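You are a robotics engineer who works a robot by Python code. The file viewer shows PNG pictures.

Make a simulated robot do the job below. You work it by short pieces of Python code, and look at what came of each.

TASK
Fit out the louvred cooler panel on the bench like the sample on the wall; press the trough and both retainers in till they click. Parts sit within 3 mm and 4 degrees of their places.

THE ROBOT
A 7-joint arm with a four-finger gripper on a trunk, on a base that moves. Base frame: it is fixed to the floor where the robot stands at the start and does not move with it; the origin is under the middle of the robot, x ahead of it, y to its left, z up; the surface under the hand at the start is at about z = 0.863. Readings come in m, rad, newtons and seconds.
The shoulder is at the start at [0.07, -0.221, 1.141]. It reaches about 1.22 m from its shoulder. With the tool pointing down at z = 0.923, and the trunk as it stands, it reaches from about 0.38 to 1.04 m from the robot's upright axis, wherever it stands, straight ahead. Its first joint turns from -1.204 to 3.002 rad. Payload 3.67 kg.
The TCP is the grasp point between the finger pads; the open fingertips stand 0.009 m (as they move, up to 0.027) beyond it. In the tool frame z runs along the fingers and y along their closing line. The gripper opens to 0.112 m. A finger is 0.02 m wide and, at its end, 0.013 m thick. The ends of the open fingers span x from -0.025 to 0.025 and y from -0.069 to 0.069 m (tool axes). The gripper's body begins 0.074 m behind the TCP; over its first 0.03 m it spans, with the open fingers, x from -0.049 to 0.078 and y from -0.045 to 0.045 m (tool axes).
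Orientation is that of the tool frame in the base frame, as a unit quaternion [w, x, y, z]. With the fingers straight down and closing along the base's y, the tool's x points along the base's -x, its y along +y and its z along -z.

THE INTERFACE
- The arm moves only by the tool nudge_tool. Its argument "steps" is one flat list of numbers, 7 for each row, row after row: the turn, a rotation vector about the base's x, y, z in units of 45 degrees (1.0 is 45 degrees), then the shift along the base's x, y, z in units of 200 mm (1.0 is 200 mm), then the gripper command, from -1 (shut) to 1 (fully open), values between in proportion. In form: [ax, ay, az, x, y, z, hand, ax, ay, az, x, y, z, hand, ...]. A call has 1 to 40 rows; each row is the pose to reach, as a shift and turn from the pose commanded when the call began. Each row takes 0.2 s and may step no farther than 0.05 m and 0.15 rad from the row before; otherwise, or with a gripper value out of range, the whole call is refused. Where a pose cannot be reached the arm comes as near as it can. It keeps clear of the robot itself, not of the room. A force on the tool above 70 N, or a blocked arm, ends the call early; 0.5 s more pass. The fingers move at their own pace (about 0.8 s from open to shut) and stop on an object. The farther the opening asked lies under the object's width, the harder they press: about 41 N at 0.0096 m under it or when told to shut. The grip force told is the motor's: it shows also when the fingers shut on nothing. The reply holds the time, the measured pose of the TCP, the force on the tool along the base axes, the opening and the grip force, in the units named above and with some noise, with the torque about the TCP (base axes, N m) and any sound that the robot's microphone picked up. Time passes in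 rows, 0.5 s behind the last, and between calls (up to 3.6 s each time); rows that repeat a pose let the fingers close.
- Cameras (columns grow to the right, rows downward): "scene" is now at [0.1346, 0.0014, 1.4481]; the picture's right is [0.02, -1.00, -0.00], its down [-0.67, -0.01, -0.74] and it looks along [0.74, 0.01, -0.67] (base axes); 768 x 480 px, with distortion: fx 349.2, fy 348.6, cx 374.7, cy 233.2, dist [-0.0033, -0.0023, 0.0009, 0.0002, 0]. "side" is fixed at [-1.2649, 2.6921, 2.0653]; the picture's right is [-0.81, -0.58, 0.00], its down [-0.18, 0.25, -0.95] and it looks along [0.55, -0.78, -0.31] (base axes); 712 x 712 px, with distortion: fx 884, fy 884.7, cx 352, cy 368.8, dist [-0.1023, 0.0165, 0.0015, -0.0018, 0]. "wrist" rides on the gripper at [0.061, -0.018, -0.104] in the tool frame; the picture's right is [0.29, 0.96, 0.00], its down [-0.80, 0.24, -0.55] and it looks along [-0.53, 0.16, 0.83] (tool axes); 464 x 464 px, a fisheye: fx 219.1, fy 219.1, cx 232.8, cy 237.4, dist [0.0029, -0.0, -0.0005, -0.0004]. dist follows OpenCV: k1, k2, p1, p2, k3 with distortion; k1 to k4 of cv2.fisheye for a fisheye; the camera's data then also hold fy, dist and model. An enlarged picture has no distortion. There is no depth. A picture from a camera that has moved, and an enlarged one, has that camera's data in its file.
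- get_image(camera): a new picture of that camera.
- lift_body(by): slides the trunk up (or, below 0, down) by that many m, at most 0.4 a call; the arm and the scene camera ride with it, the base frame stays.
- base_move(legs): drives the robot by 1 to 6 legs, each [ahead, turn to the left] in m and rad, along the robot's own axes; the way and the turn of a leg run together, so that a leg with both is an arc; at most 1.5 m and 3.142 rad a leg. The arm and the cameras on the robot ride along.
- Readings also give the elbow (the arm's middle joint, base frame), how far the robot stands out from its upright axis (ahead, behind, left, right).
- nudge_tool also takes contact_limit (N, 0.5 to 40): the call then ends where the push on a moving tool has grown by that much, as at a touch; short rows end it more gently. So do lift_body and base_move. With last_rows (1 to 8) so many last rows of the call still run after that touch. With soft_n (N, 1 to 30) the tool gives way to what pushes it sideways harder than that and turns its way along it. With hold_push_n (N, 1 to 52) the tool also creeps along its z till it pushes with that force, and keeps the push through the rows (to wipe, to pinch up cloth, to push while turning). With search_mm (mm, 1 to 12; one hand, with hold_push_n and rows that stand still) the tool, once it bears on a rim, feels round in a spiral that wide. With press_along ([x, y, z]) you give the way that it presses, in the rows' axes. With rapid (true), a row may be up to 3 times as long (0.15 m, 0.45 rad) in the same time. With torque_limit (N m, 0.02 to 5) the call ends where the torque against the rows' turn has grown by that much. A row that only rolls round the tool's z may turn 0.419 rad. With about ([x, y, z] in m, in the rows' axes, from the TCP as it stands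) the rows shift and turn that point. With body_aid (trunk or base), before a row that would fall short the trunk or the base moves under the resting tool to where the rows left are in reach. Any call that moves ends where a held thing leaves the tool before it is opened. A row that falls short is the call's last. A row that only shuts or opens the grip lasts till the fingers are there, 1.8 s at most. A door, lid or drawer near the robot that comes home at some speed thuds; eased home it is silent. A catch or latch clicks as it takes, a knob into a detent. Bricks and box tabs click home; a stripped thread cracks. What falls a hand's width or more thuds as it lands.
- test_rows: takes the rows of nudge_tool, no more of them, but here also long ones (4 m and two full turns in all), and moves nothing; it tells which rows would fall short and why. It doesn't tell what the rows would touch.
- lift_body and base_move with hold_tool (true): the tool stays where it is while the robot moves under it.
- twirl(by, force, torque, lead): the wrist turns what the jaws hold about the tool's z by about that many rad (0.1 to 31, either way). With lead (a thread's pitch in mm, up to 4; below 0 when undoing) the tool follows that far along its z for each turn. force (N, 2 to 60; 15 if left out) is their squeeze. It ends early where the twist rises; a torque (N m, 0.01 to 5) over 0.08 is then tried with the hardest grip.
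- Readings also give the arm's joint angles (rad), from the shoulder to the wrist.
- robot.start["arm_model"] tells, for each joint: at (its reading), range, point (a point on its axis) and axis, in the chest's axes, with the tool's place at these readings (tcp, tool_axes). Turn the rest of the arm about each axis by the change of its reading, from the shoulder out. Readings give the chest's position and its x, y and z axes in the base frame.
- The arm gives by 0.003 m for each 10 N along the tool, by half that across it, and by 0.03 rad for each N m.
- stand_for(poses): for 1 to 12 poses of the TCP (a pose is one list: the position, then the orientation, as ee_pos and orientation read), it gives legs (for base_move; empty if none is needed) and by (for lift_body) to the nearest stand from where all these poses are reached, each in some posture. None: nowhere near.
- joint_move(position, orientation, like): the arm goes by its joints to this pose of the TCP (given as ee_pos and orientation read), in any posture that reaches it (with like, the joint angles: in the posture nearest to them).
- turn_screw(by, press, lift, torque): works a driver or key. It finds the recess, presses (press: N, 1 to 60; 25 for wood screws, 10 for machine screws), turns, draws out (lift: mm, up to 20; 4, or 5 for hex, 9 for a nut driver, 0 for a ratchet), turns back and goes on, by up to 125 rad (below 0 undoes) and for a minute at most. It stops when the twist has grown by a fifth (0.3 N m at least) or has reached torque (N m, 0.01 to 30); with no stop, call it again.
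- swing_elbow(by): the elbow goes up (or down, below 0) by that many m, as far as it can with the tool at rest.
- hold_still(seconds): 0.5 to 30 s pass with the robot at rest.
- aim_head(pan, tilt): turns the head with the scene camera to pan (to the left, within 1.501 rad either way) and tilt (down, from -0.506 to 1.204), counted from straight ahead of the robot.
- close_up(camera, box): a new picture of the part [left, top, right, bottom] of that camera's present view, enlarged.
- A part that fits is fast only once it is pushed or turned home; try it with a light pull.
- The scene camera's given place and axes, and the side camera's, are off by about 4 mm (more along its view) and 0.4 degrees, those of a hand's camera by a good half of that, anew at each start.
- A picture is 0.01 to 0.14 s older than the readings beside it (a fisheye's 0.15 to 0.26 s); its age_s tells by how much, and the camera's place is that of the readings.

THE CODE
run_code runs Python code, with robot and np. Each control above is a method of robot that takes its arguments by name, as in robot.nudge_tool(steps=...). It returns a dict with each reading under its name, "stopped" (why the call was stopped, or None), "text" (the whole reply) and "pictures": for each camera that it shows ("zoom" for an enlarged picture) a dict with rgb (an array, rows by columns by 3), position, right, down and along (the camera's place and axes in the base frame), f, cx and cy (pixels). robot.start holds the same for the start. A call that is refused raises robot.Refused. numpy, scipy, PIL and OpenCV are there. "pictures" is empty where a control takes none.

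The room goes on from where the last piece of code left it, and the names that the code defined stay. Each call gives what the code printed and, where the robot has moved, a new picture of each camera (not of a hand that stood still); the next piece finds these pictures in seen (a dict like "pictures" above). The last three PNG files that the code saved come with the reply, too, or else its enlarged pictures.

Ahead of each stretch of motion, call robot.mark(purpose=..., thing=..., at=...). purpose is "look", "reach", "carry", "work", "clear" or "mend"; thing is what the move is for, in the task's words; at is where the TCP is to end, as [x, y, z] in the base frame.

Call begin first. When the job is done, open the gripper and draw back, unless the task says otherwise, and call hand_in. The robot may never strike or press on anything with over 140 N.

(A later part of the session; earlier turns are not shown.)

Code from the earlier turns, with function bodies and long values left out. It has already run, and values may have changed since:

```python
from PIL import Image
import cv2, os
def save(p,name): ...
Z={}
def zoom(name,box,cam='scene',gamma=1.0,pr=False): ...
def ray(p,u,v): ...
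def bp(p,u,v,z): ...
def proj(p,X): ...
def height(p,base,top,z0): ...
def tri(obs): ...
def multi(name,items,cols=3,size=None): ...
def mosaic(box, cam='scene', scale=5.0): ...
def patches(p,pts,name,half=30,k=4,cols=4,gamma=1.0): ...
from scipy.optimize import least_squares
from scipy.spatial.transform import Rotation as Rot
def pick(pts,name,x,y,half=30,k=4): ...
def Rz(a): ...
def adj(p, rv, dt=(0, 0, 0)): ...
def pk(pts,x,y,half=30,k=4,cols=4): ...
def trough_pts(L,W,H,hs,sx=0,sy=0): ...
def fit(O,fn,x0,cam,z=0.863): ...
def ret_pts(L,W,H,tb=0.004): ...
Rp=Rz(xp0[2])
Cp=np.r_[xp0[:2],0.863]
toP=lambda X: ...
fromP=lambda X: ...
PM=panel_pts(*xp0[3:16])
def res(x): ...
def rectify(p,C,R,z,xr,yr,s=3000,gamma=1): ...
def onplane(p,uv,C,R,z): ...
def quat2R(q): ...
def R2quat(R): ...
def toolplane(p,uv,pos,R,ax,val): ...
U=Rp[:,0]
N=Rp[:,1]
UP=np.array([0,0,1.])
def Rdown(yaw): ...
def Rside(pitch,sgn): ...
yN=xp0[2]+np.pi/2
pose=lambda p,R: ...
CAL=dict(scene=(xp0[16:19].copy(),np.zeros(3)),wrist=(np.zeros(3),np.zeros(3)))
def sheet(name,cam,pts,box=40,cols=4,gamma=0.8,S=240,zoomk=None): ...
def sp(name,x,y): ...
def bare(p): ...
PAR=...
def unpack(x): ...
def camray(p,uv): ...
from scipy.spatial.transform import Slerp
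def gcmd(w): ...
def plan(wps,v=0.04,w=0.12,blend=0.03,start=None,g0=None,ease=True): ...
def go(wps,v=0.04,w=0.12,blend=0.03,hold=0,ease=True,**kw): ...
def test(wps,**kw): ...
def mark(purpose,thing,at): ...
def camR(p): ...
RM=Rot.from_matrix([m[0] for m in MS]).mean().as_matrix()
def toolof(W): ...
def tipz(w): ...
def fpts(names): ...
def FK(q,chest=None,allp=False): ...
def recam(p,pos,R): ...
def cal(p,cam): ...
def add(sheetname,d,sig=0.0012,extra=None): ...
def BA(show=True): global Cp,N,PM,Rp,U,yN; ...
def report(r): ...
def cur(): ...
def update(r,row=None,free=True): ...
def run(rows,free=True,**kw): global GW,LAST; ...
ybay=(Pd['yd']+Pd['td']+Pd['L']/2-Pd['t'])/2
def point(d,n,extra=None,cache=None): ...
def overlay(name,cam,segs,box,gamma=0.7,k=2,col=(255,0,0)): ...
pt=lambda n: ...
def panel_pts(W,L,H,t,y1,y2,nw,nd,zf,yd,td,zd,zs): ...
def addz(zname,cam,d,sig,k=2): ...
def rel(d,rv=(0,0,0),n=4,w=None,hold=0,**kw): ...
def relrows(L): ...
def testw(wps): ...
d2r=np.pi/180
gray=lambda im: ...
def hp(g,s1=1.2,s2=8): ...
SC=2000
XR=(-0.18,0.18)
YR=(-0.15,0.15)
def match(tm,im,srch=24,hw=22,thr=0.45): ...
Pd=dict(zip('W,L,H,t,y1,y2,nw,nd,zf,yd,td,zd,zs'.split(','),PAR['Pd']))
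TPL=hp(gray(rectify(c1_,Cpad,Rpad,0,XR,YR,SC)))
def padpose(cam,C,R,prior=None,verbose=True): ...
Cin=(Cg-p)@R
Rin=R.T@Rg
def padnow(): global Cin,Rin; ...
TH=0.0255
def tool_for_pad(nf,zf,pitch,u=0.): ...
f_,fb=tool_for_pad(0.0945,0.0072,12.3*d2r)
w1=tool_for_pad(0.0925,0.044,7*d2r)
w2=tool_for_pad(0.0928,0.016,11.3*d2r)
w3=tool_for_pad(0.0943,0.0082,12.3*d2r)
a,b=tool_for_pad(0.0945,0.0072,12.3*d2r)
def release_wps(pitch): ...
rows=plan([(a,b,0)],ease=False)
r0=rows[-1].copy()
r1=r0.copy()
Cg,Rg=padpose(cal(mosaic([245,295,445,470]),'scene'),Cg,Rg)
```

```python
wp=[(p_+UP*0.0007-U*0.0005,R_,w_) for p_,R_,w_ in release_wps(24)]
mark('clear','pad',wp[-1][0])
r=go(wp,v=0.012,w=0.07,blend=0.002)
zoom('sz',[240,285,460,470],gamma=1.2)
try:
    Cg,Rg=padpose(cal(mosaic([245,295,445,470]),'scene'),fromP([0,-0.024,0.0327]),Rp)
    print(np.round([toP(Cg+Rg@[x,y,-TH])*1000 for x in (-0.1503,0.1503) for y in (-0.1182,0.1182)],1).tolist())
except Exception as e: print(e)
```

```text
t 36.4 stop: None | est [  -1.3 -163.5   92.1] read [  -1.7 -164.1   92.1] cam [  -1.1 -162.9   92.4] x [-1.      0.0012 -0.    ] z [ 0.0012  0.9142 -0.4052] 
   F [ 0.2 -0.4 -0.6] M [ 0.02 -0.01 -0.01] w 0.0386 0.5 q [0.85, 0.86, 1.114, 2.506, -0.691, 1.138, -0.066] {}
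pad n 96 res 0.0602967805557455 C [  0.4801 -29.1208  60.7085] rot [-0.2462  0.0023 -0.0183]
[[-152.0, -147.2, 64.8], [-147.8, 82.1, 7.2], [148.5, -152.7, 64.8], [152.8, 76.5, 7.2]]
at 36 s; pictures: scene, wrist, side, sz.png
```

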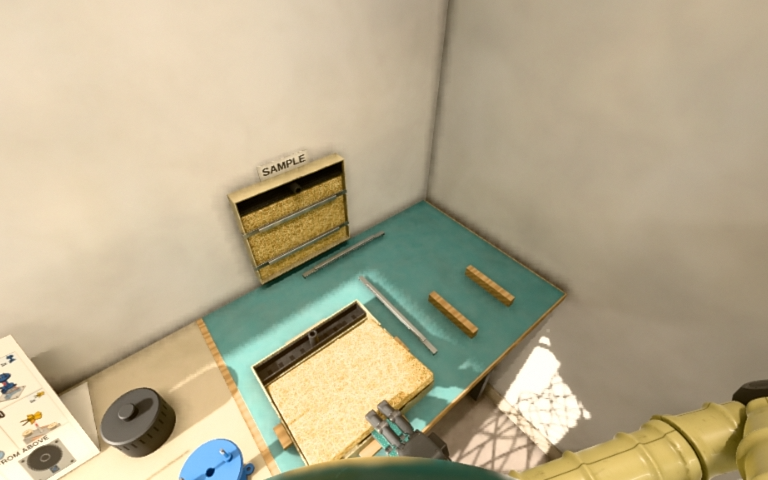

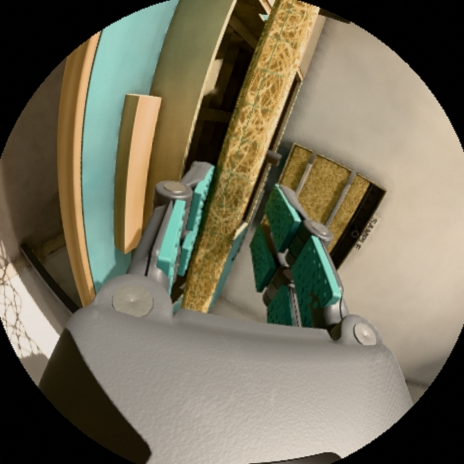

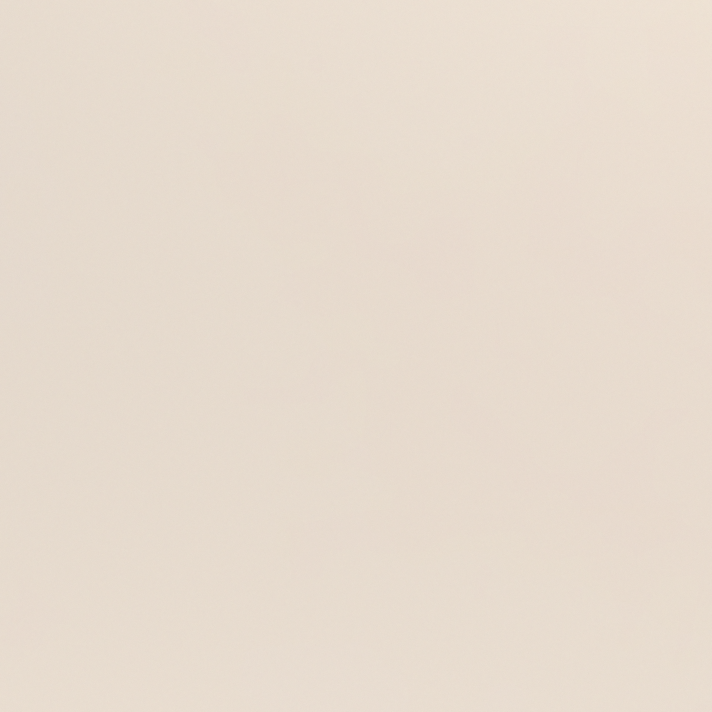

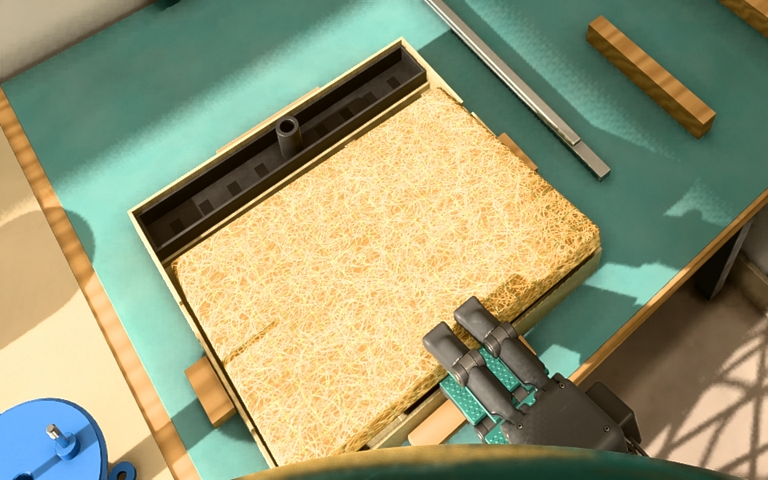

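```python
p,R=cur();c=Cg+Rg@[0,-0.1182,-TH];cl=(c-p)@R;print(cl*1000)
R2_=Rside(27*d2r,1);c2=fromP([-0.0003,-0.1358,0.0545]);a2=c2-R2_@cl
test([(a2,R2_,0.042),(a2-R2_[:,2]*0.016,R2_,0.042)],v=0.006)
mark('mend','pad',a2)
r=go([(a2,R2_,0.038)],v=0.006)
def padat():
    global Cg,Rg
    Cg,Rg=padpose(cal(mosaic([245,295,445,470]),'scene'),Cg,Rg)
    print(np.round([toP(Cg+Rg@[x,y,-TH])*1000 for x in (-0.1503,0.1503) for y in (-0.1182,0.1182)],1).tolist())
Cg=fromP([0,-0.016,0.056]);Rg=Rp@Rot.from_rotvec([-0.2,0,-0.005]).as_matrix();padat()
p,R=cur();print('edge in tool',(Cg+Rg@[0,-0.1182,-TH]-p)@R*1000)
zoom('wz',[140,130,300,290],cam='wrist',gamma=0.9)
```

```text
[  0.4575 -19.5375  23.4338]
8 would fall short: row 8 (row 8: joint 4 at its end (1 is at the shoulder); short by 0.003 m and 0.0 rad; the last pose is in reach with the trunk moved by -0.7 m; with body_aid the robot looks for a place from which the rows are in reach)
t 37.9 stop: None | est [  -0.1 -148.1   82.8] read [  -0.8 -148.8   83.1] cam [   0.1 -148.3   83.8] x [-1.      0.0015  0.001 ] z [ 0.0009  0.8909 -0.4541] 
   F [ 0.1  0.2 -0.6] M [-0.02 -0.02 -0.03] w 0.0386 0.2 q [0.883, 0.827, 1.126, 2.489, -0.583, 1.147, -0.087] {}
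pad n 96 res 0.06557093173847761 C [  0.5674 -16.3687  55.9926] rot [-0.2029 -0.     -0.0018]
[[-149.9, -137.0, 54.8], [-149.5, 94.5, 7.2], [150.7, -137.6, 54.9], [151.1, 94.0, 7.2]]
edge in tool [ -0.4889 -19.9981  22.3813]
at 38 s; pictures: scene, wrist, side, wz.png
```

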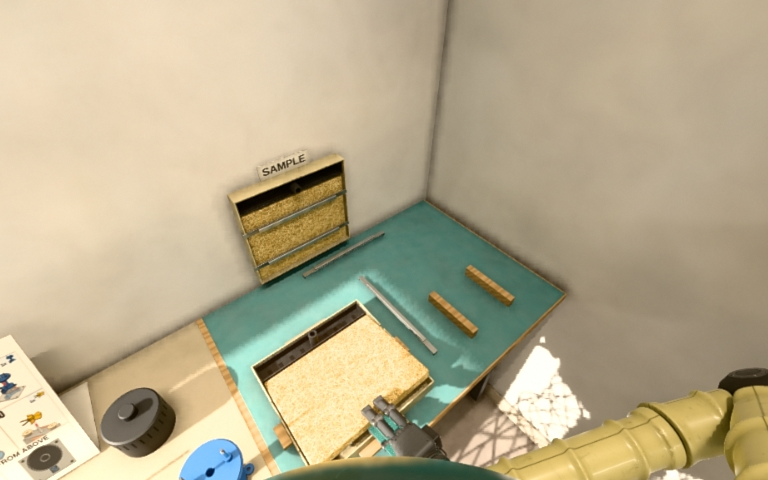

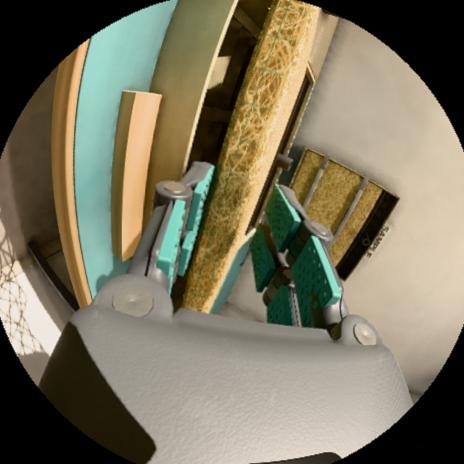

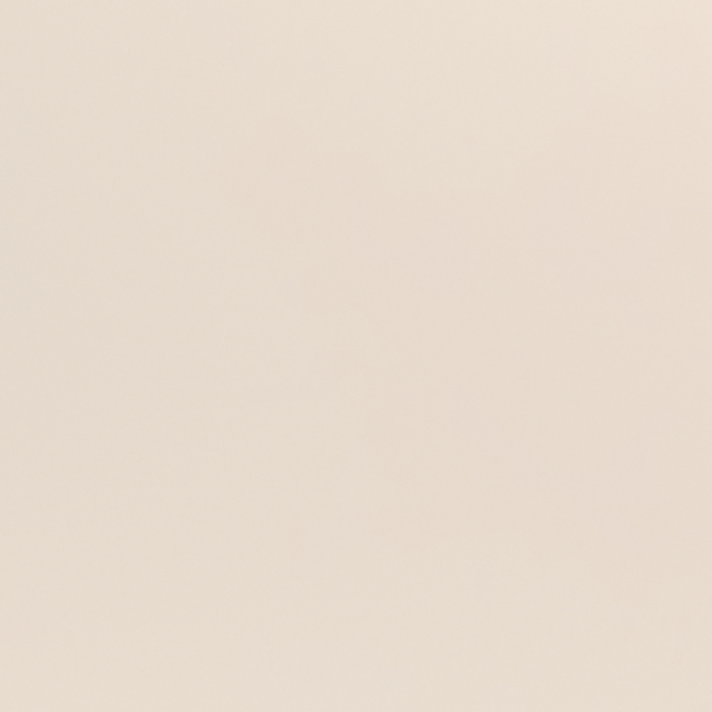

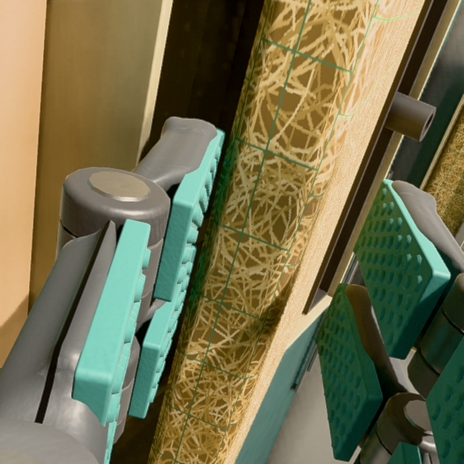

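```python
rows=relrows([((0,-19,0),(0,0,0),0.038)])
print(robot.test_rows(steps=[float(x) for x in rows.ravel()])['text'])
mark('clear','pad',cur()[0]-N*0.019)
r=run(rows)
zoom('sz',[240,285,460,470],gamma=1.2)
Cg=fromP([0,-0.025,0.0327]);Rg=Rp.copy();padat()
```

```text
every row is in reach
t 38.6 stop: None | est [   0.5 -167.4   83. ] read [   1.3 -168.2   83.4] cam [   2.2 -166.9   83.6] x [-1.      0.0023  0.0012] z [ 0.0015  0.8909 -0.4542] 
   F [-0.2  0.1  0.3] M [0.02 0.01 0.03] w 0.0386 0.1 q [0.871, 0.859, 1.103, 2.508, -0.625, 1.143, -0.08] {}
pad n 93 res 0.06856828644095003 C [  0.6636 -23.2445  32.4035] rot [-0.0007 -0.0007 -0.0009]
[[-149.7, -141.3, 6.9], [-149.5, 95.1, 6.7], [150.9, -141.6, 7.1], [151.1, 94.8, 6.9]]
at 39 s; pictures: scene, wrist, side, sz.png
```

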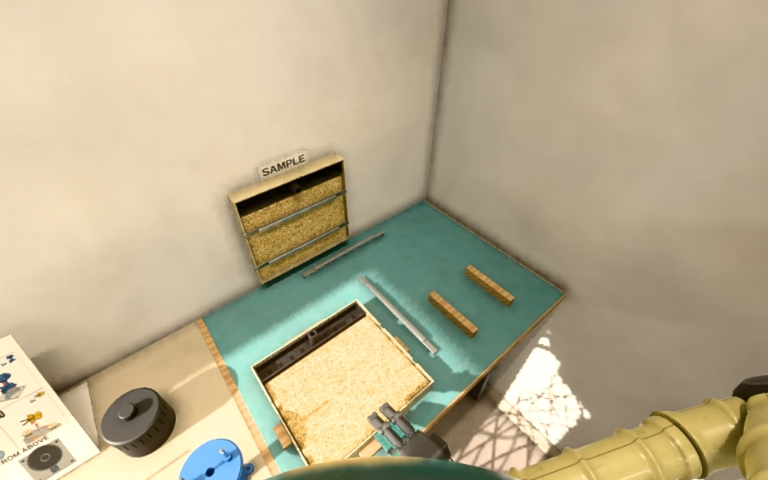

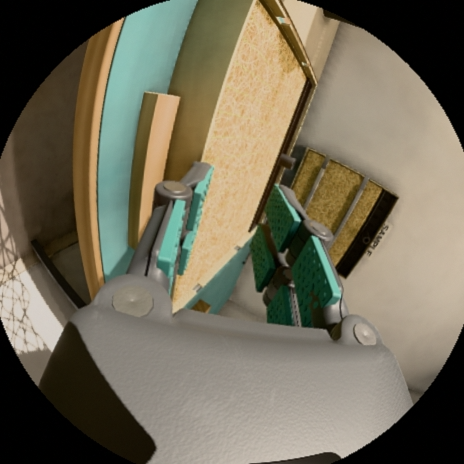

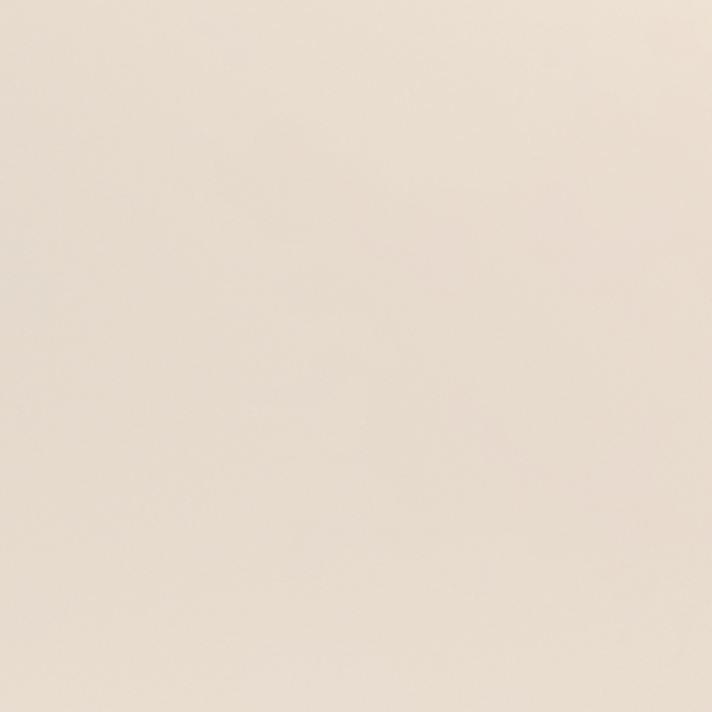

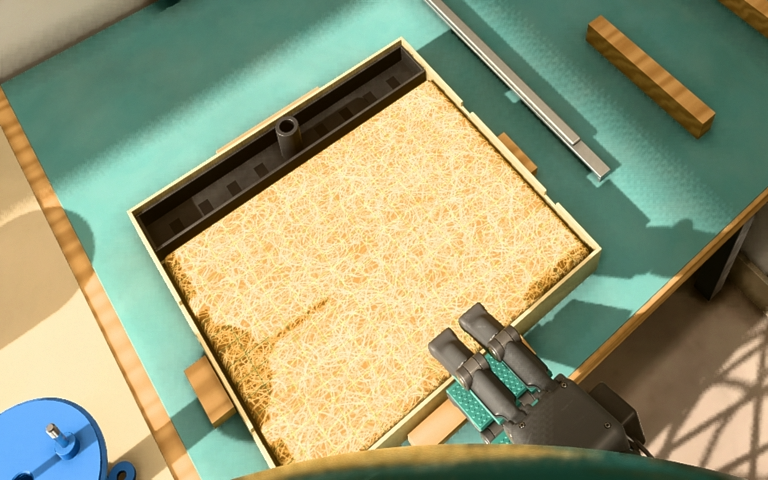

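```python
cB=np.r_[PAR['B'][:2],PAR['z']];cA=np.r_[PAR['A'][:2],PAR['z']];print(toP(cB),toP(cA),np.degrees(PAR['B'][2]-PAR['P'][2]),np.degrees(PAR['A'][2]-PAR['P'][2]))
def via(Ra,Rb,t): return Slerp([0,1],Rot.from_matrix([Ra,Rb]))(t).as_matrix()
p,R=cur()
for s1 in (1,-1):
  for s2 in (0,1):
    RB=Rdown(yN+s1*np.pi/2);RQ=Rdown(yN+s2*np.pi);RA=Rdown(yN+np.pi)
    print('pick x',np.round(RB[:,0]@Rp),'place x',np.round(RQ[:,0]@Rp))
    W3=[(fromP([0.05,-0.12,0.1]),via(R,RB,0.12)),(fromP([0.14,-0.03,0.11]),via(R,RB,0.55)),(cB+UP*0.09,RB),(cB+UP*0.033,RB),(cB+UP*0.1,RB),(fromP([0.1,0,0.1]),via(RB,RQ,0.5)),(fromP([0,-0.085,0.09]),RQ),(fromP([0,-0.085,0.06]),RQ),(fromP([0,-0.085,0.1]),RQ),(fromP([0.2,0.1,0.1]),RB if s2==0 else RA),(fromP([0.335,0.25,0.08]),RA),(fromP([0.335,0.342,0.06]),RA),(fromP([0.335,0.342,0.033]),RA),(fromP([0.33,0.25,0.08]),RA),(fromP([0.08,0.037,0.06]),RA)]
    try: testw(W3)
    except Exception as e: print(e)
```

```text
[0.2264 0.07   0.    ] [0.2539 0.3425 0.    ] -90.2739710371895 -0.177344971587532
pick x [-0. -1.  0.] place x [-1.  0.  0.]
every row is in reach
pick x [-0. -1.  0.] place x [ 1. -0.  0.]
every row is in reach
pick x [-0.  1.  0.] place x [-1.  0.  0.]
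every row is in reach
pick x [-0.  1.  0.] place x [ 1. -0.  0.]
every row is in reach
at 39 s; pictures: scene, wrist, side
```

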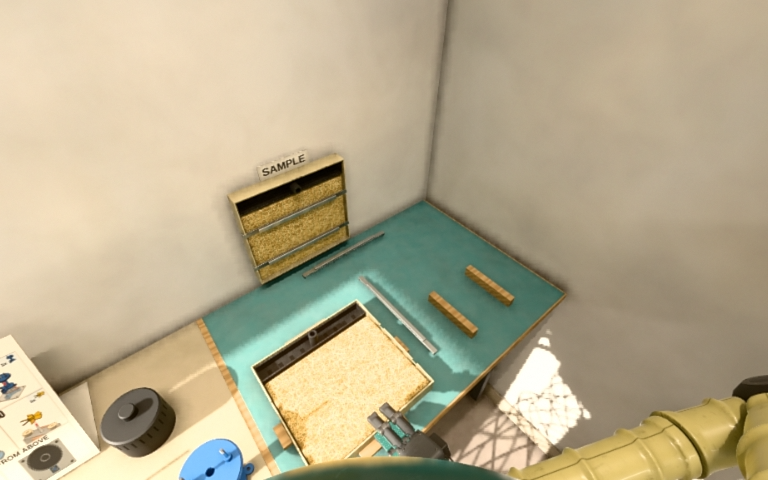

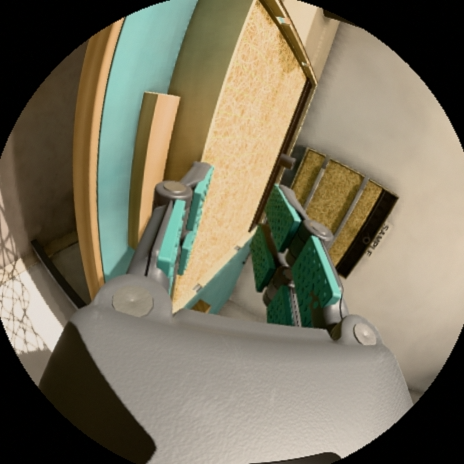

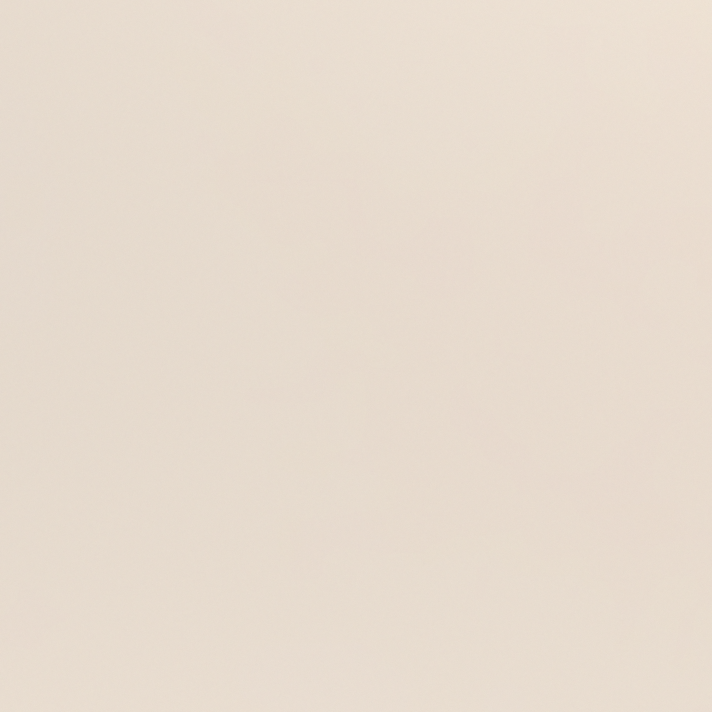

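```python
p,R=cur();RB=Rdown(PAR['B'][2]+1.5*np.pi);print(RB[:,0]@Rp)
wps=[(fromP([0.045,-0.125,0.102]),via(R,RB,0.1),0.036),(fromP([0.15,-0.02,0.112]),via(R,RB,0.6),0.032),(cB+UP*0.09,RB,0.03),(cB+UP*0.055,RB,0.03)]
test(wps,blend=0.015)
mark('reach','retainer',cB+UP*0.034)
r=go(wps,blend=0.015)
sheet('c10','scene',{n:pt(n) for n in ['B.nl','B.nr','A.nl','A.nr']}|fpts(['a1','a4','b1','b4']),box=10,gamma=0.8)
segs=[(pt('B.nl'),pt('B.nr')),(pt('B.fl'),pt('B.fr'))]
q=overlay('wz','wrist',segs,[170,60,330,290],gamma=0.8)
```

```text
[-0.0048 -1.      0.    ]
19 every row is in reach
t 45.1 stop: None | est [228.4  70.   54. ] read [228.8  69.8  54.2] cam [227.6  70.5  53.4] x [-0.0027 -1.      0.0018] z [-0.0026 -0.0018 -1.    ] 
   F [-0.1 -0.3 -0.1] M [ 0.02 -0.01 -0.01] w 0.0289 0.0 q [2.028, -0.147, 0.237, 1.723, -0.461, -0.34, -0.021] {}
at 45 s; pictures: scene, wrist, side, c10.png, wz.png
```

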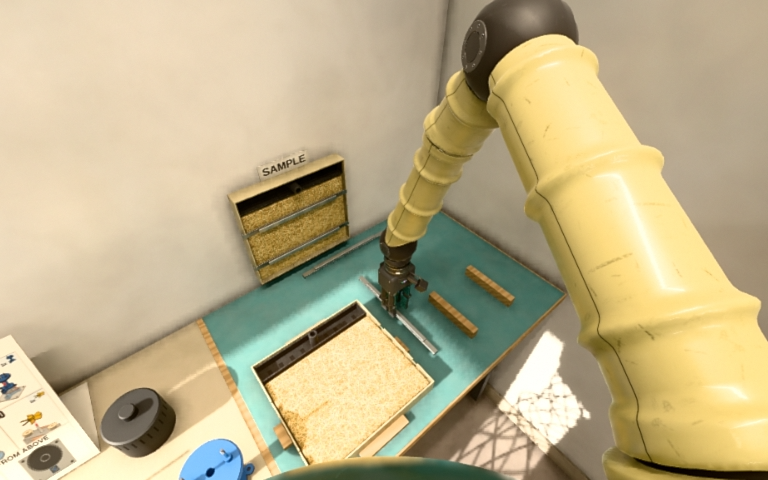

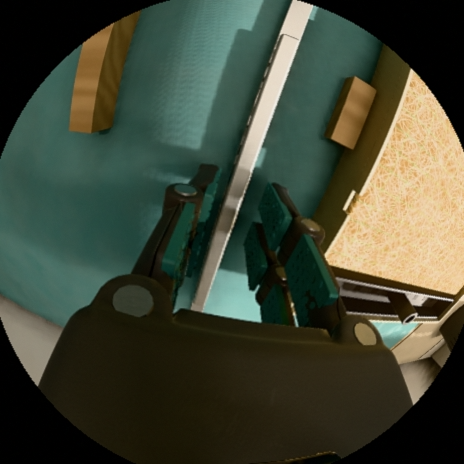

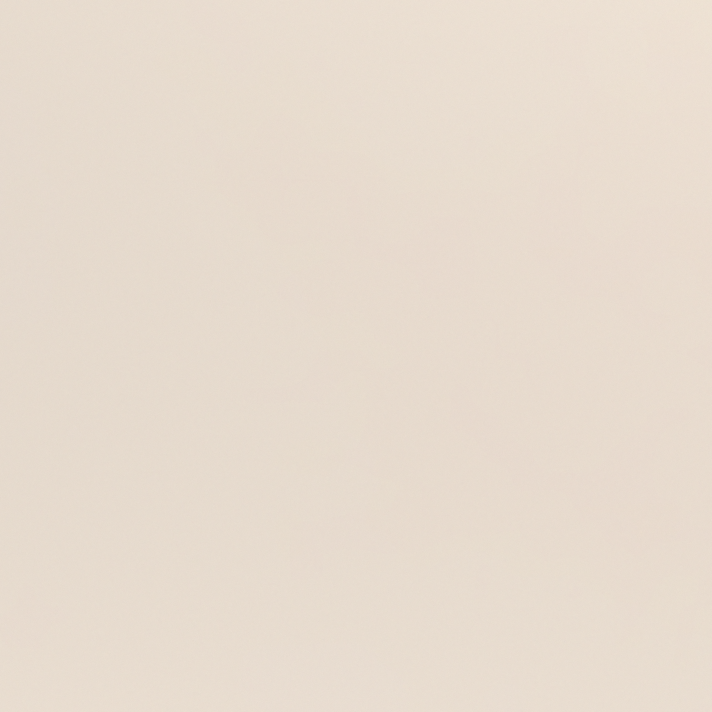

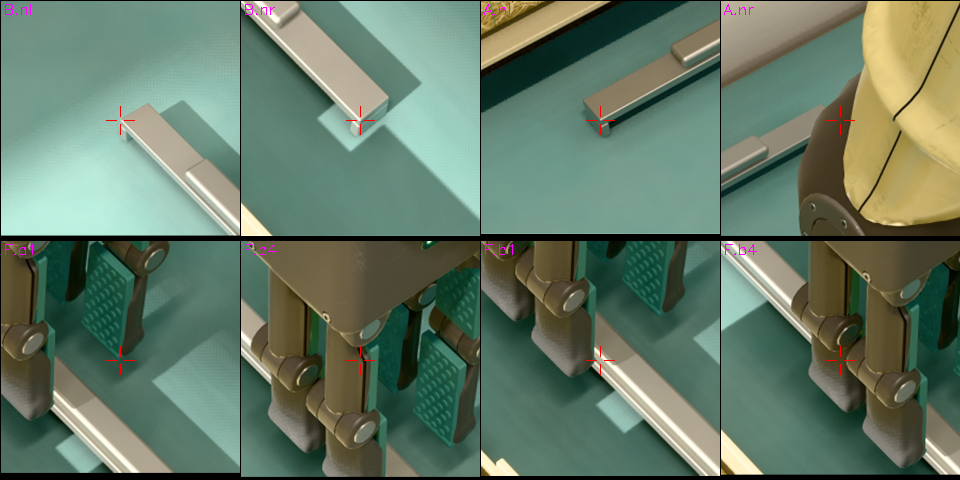

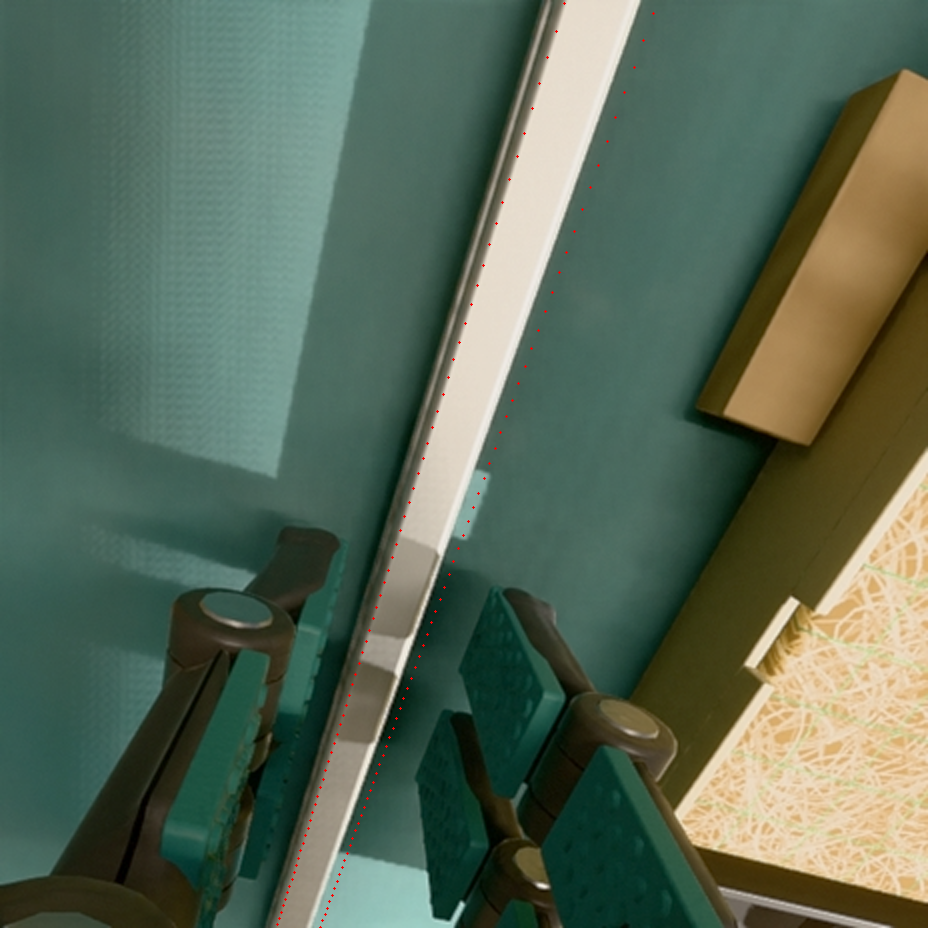

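```python
p,R=cur()
def T2(uv,z): return toolplane(q,((uv[0]+0.5)/2-0.5,(uv[1]+0.5)/2-0.5),p,R,2,z)*1000
print('fingers',[T2(uv,0.027) for uv in [(348,543),(494,587),(458,670),(444,711),(415,777)]])
zt_=toP(p)[2]
print('bar near side bottom',[T2(uv,zt_-0.0073) for uv in [(541,2),(404,462),(268,926)]])
print('rib far top',[T2(uv,zt_-0.016) for uv in [(640,2),(476,462),(311,926)]],'bar far top',[T2(uv,zt_-0.0106) for uv in [(640,2),(476,462),(311,926)]])
sheet('c11','wrist',{n:pt(n) for n in ['P.n1a','P.n1b','P.n2a','P.fl']}|{'sp':fromP([0,ybay,0.0574])}|{'rib':cB+Rz(PAR['B'][2])@[0.1194,0,0.0163]}|fpts(['a1','b1']),box=24,gamma=0.9)
zoom('sz',[378,290,422,325],gamma=0.6)
```

```text
fingers [array([ 24.4443, -15.4972,  27.    ]), array([24.5027, 15.3256, 27.    ]), array([ 4.8061, 14.8474, 27.    ]), array([-5.85  , 15.4107, 27.    ]), array([-25.3748,  14.9065,  27.    ])]
bar near side bottom [array([107.8568,  -7.8348,  46.7076]), array([38.6375, -7.9697, 46.7076]), array([-110.608 ,   -7.5623,   46.7076])]
rib far top [array([109.366 ,   5.3883,  38.0076]), array([44.1227,  5.12  , 38.0076]), array([-96.7112,   4.6689,  38.0076])] bar far top [array([111.1932,   6.3353,  43.4076]), array([43.4572,  6.0568, 43.4076]), array([-102.7575,    5.5884,   43.4076])]
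at 45 s; pictures: c11.png, sz.png
```

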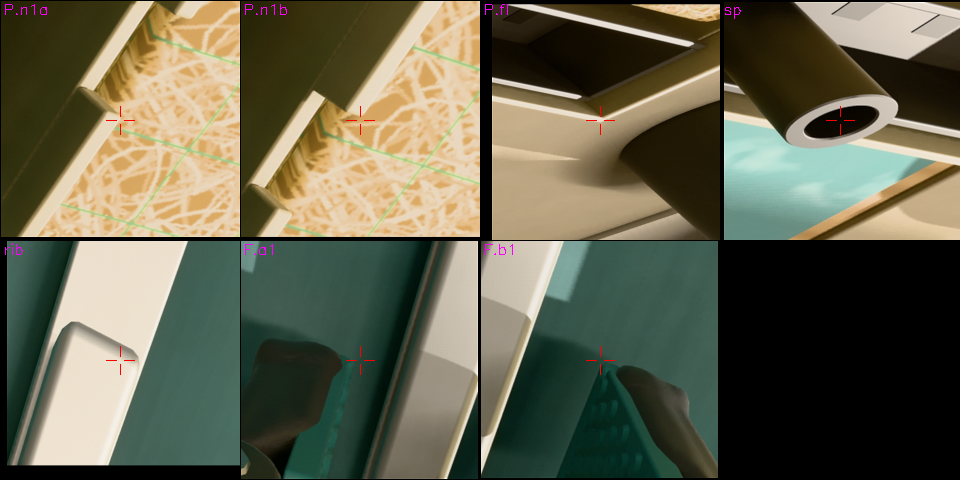

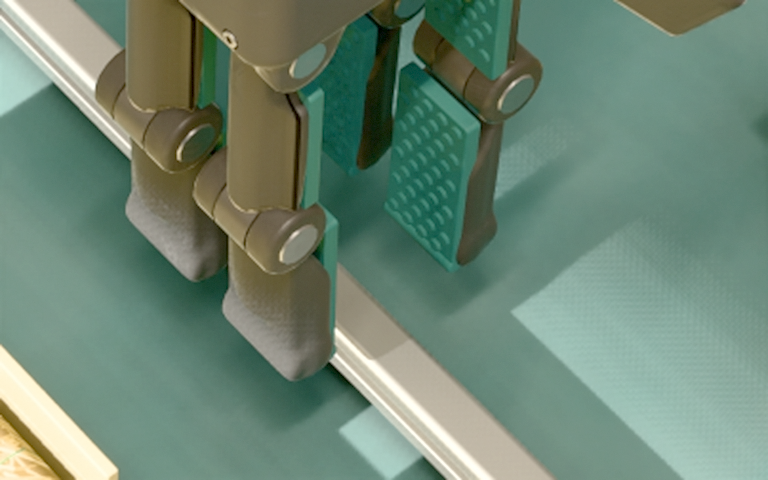

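```python
s=cal(Z['sz'],'scene')
for uv,u_ in [((452,271),0.2409),((385,208),0.2409),((352,176),0.2409),((334,358),0.2103)]: print(toolplane(s,uv,Cp,Rp,0,u_)*1000)
def wristfix(obs,q0=None):
    """refine the wrist camera's pose from known points; returns the implied TCP"""
    p,R=cur()
    def res(x):
        R2=Rot.from_rotvec(x[3:]).as_matrix()@R;out=[]
        for X,pc,uv in obs:
            c=adj(recam(pc,p+x[:3],R2),*CAL['wrist']);o,d=ray(c,*uv);v=X-o;out+=list(np.cross(d,v/np.linalg.norm(v))/0.0012)
        return np.r_[out,x[:3]/0.0015,x[3:]/0.0025]
    r=least_squares(res,np.zeros(6),x_scale=0.001,loss='soft_l1');print('fix',toP(p+r.x[:3])*1000,r.x[3:]@Rp,np.abs(r.fun).max());return r.x
_=wristfix([(X,*sp('c11',*xy)[1:]) for X,xy in [(pt('P.n1a'),(107,115)),(pt('P.n1b'),(346,112)),(pt('P.fl'),(601,118)),(fromP([0,ybay,0.0574]),(841,121)),(cB+Rz(PAR['B'][2])@[0.1194,0,0.0163],(105,339))]])
```

```text
[240.9     43.7604  30.9476]
[240.9     63.6735  30.5172]
[240.9     73.6817  30.6083]
[210.3     44.3589  28.6619]
fix [225.6112  70.3689  53.223 ] [ 0.0006  0.0001 -0.0025] 1.6084531502741737
at 45 s; pictures: none, as the robot has not moved
```

```python
CAL['wrist']=(CAL['wrist'][0],CAL['wrist'][1]+RM.T@np.array([0,0.0007,0]))
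rv=(0.0015,-0.0015,0)
r=run(relrows([((0,0,-7),rv,0.028),((0,0,-15),rv,0.026),((0,0,-20.3),rv,0.024),((0,0,-20.3),rv,0.0)]))
sheet('c10','scene',{n:pt(n) for n in ['B.nl','B.nr']}|fpts(['a1','b1']),box=10,gamma=0.8)
zoom('wz',[180,140,310,270],cam='wrist',gamma=0.7)
```

```text
t 46.5 stop: None | est [227.6  69.8  34. ] read [226.6  69.9  34.7] cam [227.3  69.1  33.4] x [-0.0025 -1.     -0.0014] z [-0.0005  0.0014 -1.    ] 
   F [-0.4  0.2 -0.9] M [-0.01 -0.    0.  ] w 0.0138 40.8 q [1.997, -0.157, 0.225, 1.707, -0.461, -0.318, -0.017] {}
at 47 s; pictures: scene, wrist, side, c10.png, wz.png
```

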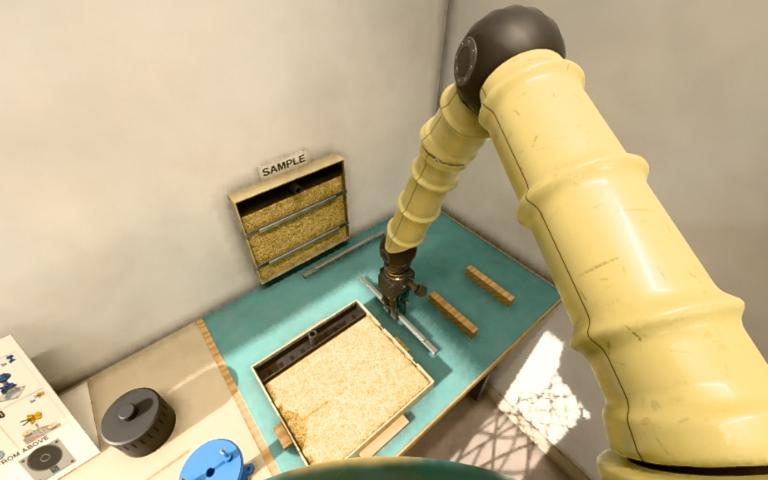

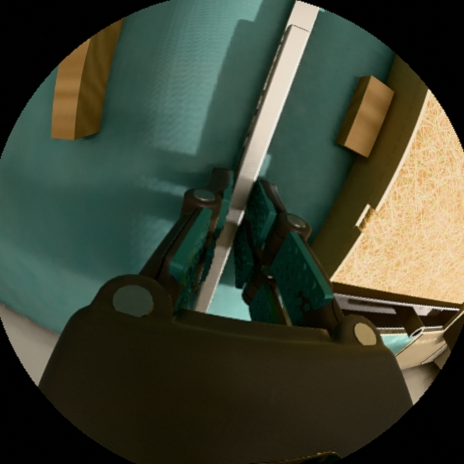

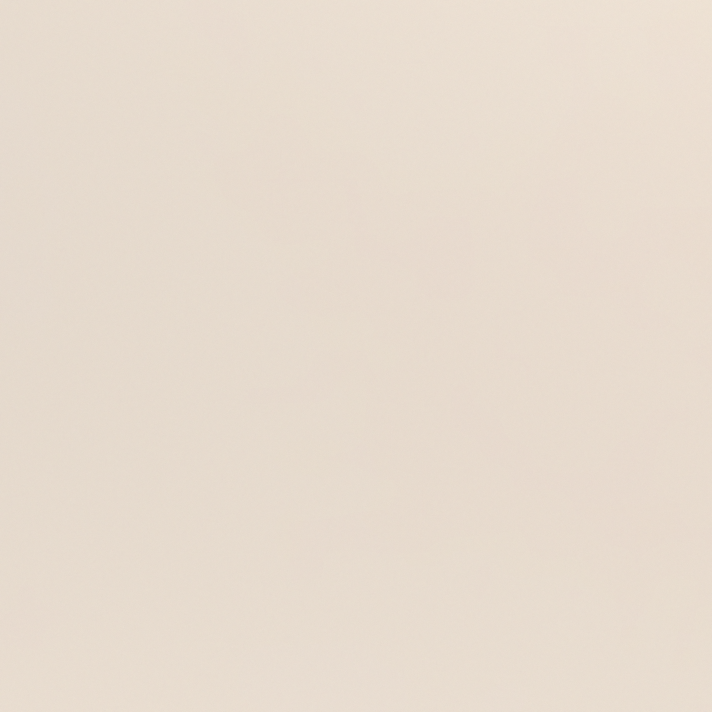

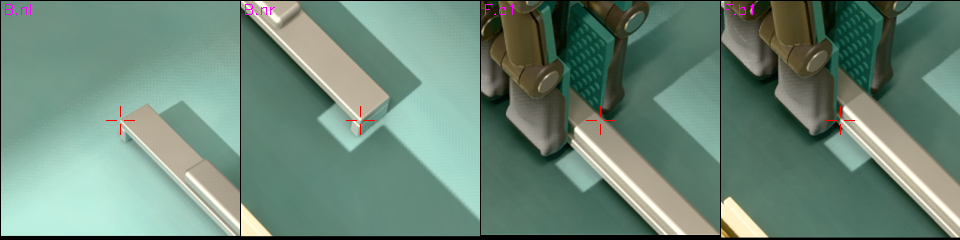

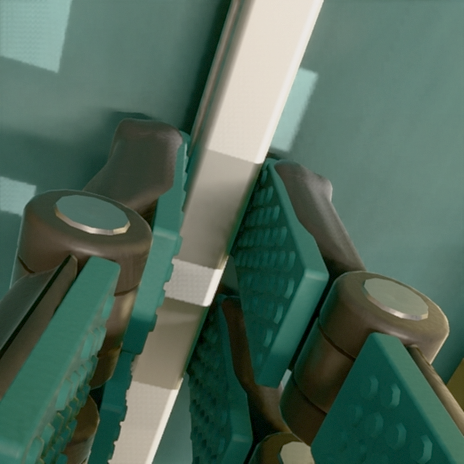

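```python
p,R=cur();RQ=Rdown(yN+np.pi+0.002)
wps=[(p+UP*0.062,R,0),(fromP([0.19,0.045,0.108]),via(R,RQ,0.17),0),(fromP([0.012,Pd['y2']+0.008,0.1]),via(R,RQ,0.97),0),(fromP([0,Pd['y2'],0.08]),RQ,0)]
test(wps,v=0.03,blend=0.012)
mark('carry','retainer',fromP([0,Pd['y2'],0.061]))
r=go(wps,v=0.03,blend=0.012)
RMod=ret_pts(*PAR['Rd'])
p,R=cur();hb=toP(p)-[0,0,0.034]
sheet('c12','scene',{n:fromP(hb+RMod[n]) for n in ['nl','nr']},box=10,gamma=1.0,cols=2,S=480,zoomk=1.5)
zoom('wz',[215,0,375,160],cam='wrist',gamma=1.0)
```

```text
18 every row is in reach
t 51.6 stop: None | est [  0.3 -83.   81. ] read [ -0.3 -82.3  81.7] cam [  2.1 -84.3  79.4] x [ 1.      0.0014 -0.0013] z [-0.0013  0.008  -1.    ] 
   F [-0.2  0.7 -0.3] M [ 0.02 -0.04  0.  ] w 0.0138 40.6 q [2.061, -0.124, 0.569, 2.232, -1.827, -0.454, -0.024] {}
at 52 s; pictures: scene, wrist, side, c12.png, wz.png
```

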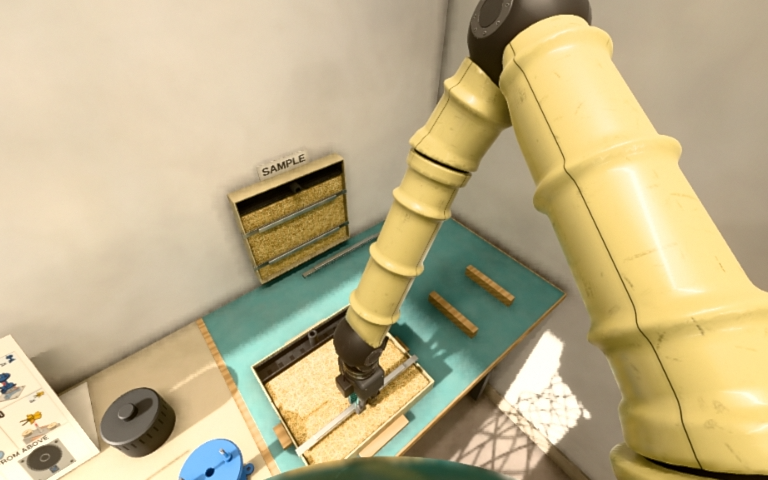

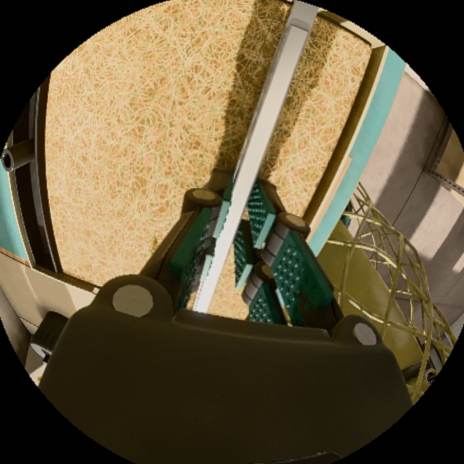

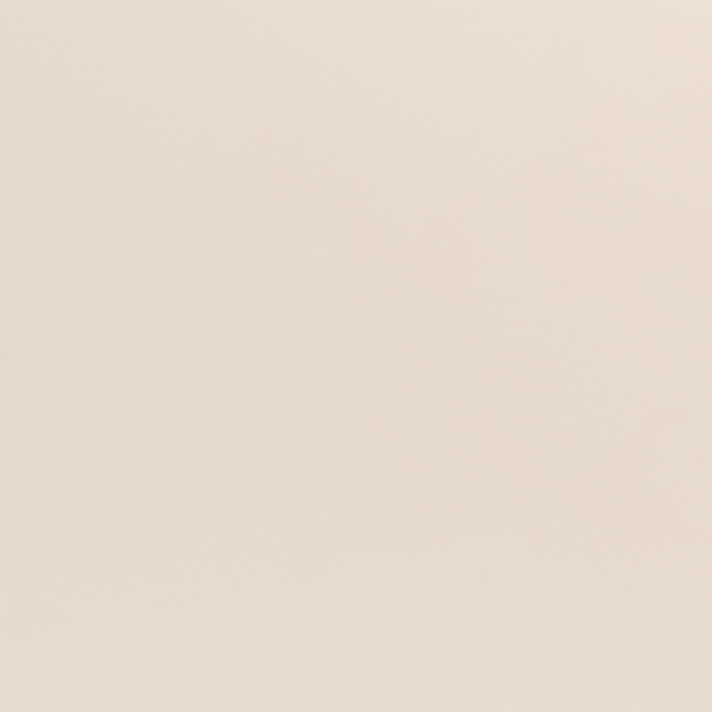

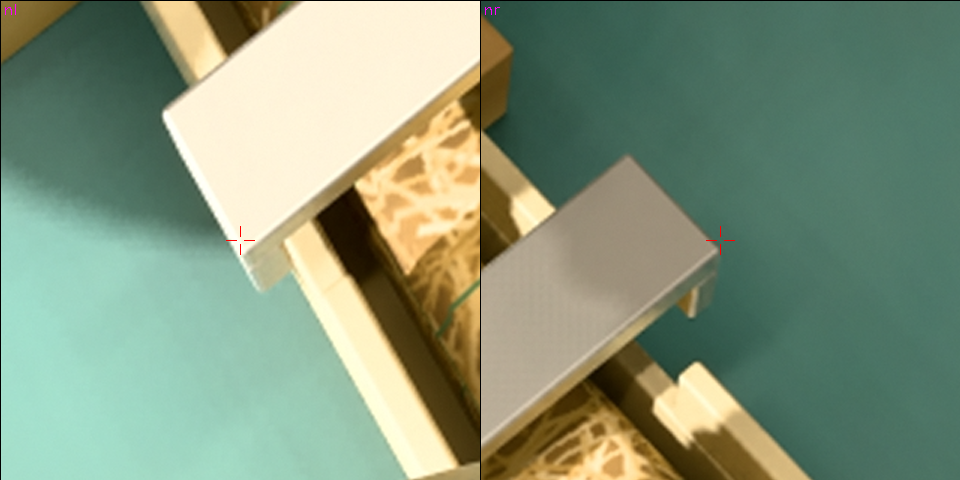

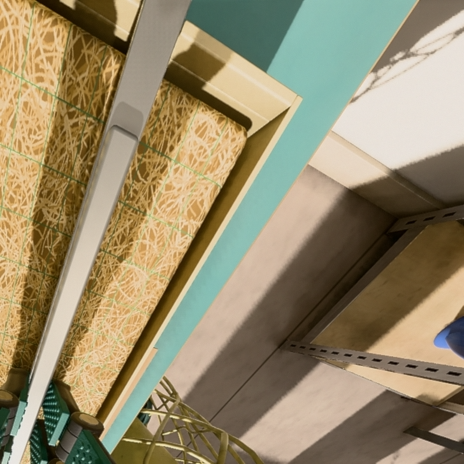

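```python
def barfit(sheetname,picks,x0,pri):
    obs=[(np.array(RMod[n]),*sp(sheetname,*xy)[1:]) for n,xy in picks.items()]
    def res(x):
        R=Rot.from_rotvec(x[3:]).as_matrix();out=[]
        for X,pc,uv in obs:
            o,d=ray(cal(pc,'scene'),*uv);v=fromP(x[:3]+R@X)-o;out+=list(np.cross(d,v)/0.00015)
        return np.r_[out,(x-x0)/pri]
    r=least_squares(res,x0,x_scale=0.001);print('bar',r.x*1000,'sd',np.sqrt(np.diag(np.linalg.inv(r.jac.T@r.jac)))*1000,np.abs(r.fun).max());return r.x
xb=barfit('c12',dict(nl=(246,255),fl=(161,112),nlb=(261,293),nr=(719,247),fr=(628,154),nrb=(706,308)),np.r_[hb,0.008,0,0],np.array([.01,.01,.0015,.01,.002,.02]))
for n,xy in dict(n2b=(699,361),n2bi=(679,376),l2bi=(347,274),l2b=(322,292)).items():
    _,pc,uv=sp('c12',*xy);print(n,toP(bp(cal(pc,'scene'),*uv,PAR['z'][0]+Pd['H']))*1000,np.array(PM[n])*1000)
def wristpad():
    p,R=cur();obs=[]
    for box in [(60,90,190,220),(130,20,260,150),(260,30,380,150),(240,110,360,230),(70,170,190,290),(150,100,270,220)]:
        z=robot.close_up(camera='wrist',box=list(box))['pictures']['zoom'];c=cal(z,'wrist');c['rgb']=cv2.GaussianBlur(z['rgb'],(0,0),0.8)
        b=hp(gray(rectify(c,Cg,Rg,0,XR,YR,SC)));m=match(TPL,b,thr=0.62,srch=14,hw=20)
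        for x0,y0,x1,y1,_ in m:
            uv=proj(c,np.array([[x1+a,y1+b_,0] for a,b_ in [(0,0),(.01,.01),(-.01,.01),(.01,-.01),(-.01,-.01)]])@Rg.T+Cg)
            if uv.min()>0 and uv.max()<464: obs.append((Cg+Rg@[x0,y0,0],bare(z),uv[0]))
    print(len(obs),'matches');x=wristfix(obs);return p+x[:3],Rot.from_rotvec(x[3:]).as_matrix()@R
pw,Rw=wristpad()
qw=adj(recam(Z['wz'],pw,Rw),*CAL['wrist'])
im=rectify(qw,Cp,Rp,toP(pw)[2]-0.034+0.0106,(0.03,0.16),(-0.105,-0.065),s=7000)
im2=rectify(qw,Cp,Rp,Pd['H'],(0.03,0.16),(-0.155,-0.065),s=7000)
for y in (Pd['y2']-0.00675,Pd['y2']+0.00675): im[int((-0.065-y)*7000),::4]=(255,0,0)
for y in (Pd['y2']-Pd['nw']/2,Pd['y2']+Pd['nw']/2,-Pd['L']/2,-Pd['L']/2+Pd['t']): im2[int((-0.065-y)*7000),::4]=(255,0,0)
Image.fromarray(np.vstack([im,im2])).save('brect.png')
print('bar centre by wrist',toP(pw+Rw@[0,0,0.025])*1000,Rw[:,0]@Rp,Rw[:,2]@Rp)
```

```text
bar [ -0.064  -83.375   45.6931   8.1857   1.632    1.6914] sd [0.0914 0.1689 0.4397 8.0447 1.9286 0.7568] 3.8809462879293064
n2b [155.6957 -92.7494  42.0655] [155.7222 -92.7053  42.0655]
n2bi [152.9743 -92.6319  42.0655] [153.2705 -92.7053  42.0655]
l2bi [-153.2832  -92.4939   42.0655] [-153.2705  -92.7053   42.0655]
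l2b [-155.6163  -92.324    42.0655] [-155.7222  -92.7053   42.0655]
53 matches
fix [ -0.2459 -81.9746  79.2666] [ 0.0001 -0.0007 -0.0012] 1.3002021910177761
bar centre by wrist [ -0.2619 -81.7736  54.2675] [ 1.      0.0002 -0.0006] [-0.0006  0.008  -1.    ]
at 52 s; pictures: brect.png
```

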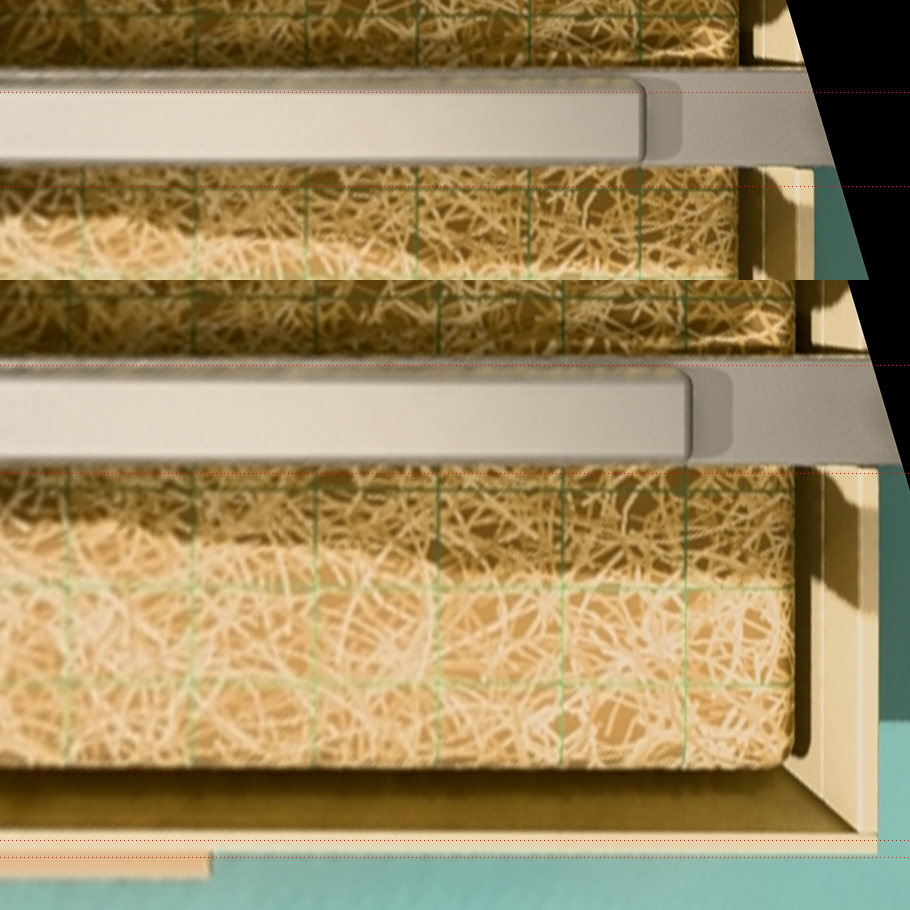

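```python
rv=(-0.006,-0.001,-0.0018)
rows=relrows([((0.1,-1.65,-2),rv,0)]+[((0.1,-1.65,-z),rv,0) for z in np.linspace(5,20,6)])
r=run(rows,contact_limit=5)
p,R=cur();hb=np.array([0,Pd['y2'],0.0269])
sheet('c12','scene',{n:fromP(hb+RMod[n]) for n in ['nl','nr']},box=10,gamma=1.0,cols=2,S=480,zoomk=1.5)
```

```text
t 53.4 stop: stopped in row 6: the force on the tool changed by as much as was asked; the commanded pose now lies on the row's line, as far along as the tool got | est [  0.3 -86.8  69. ] read [  0.6 -86.8  69.1] cam [ -0.5 -86.6  68.7] x [ 1.      0.003  -0.0059] z [-0.0059 -0.0007 -1.    ] 
   F [0.3 0.4 1.9] M [-0.04  0.53  0.09] w 0.0138 40.7 q [2.039, -0.127, 0.56, 2.222, -1.845, -0.452, -0.014] {'stopped in row 6': "the force on the tool changed by as much as was asked; the commanded pose now lies on the row's line, as far along as the tool got"}
at 53 s; pictures: scene, wrist, side, c12.png
```

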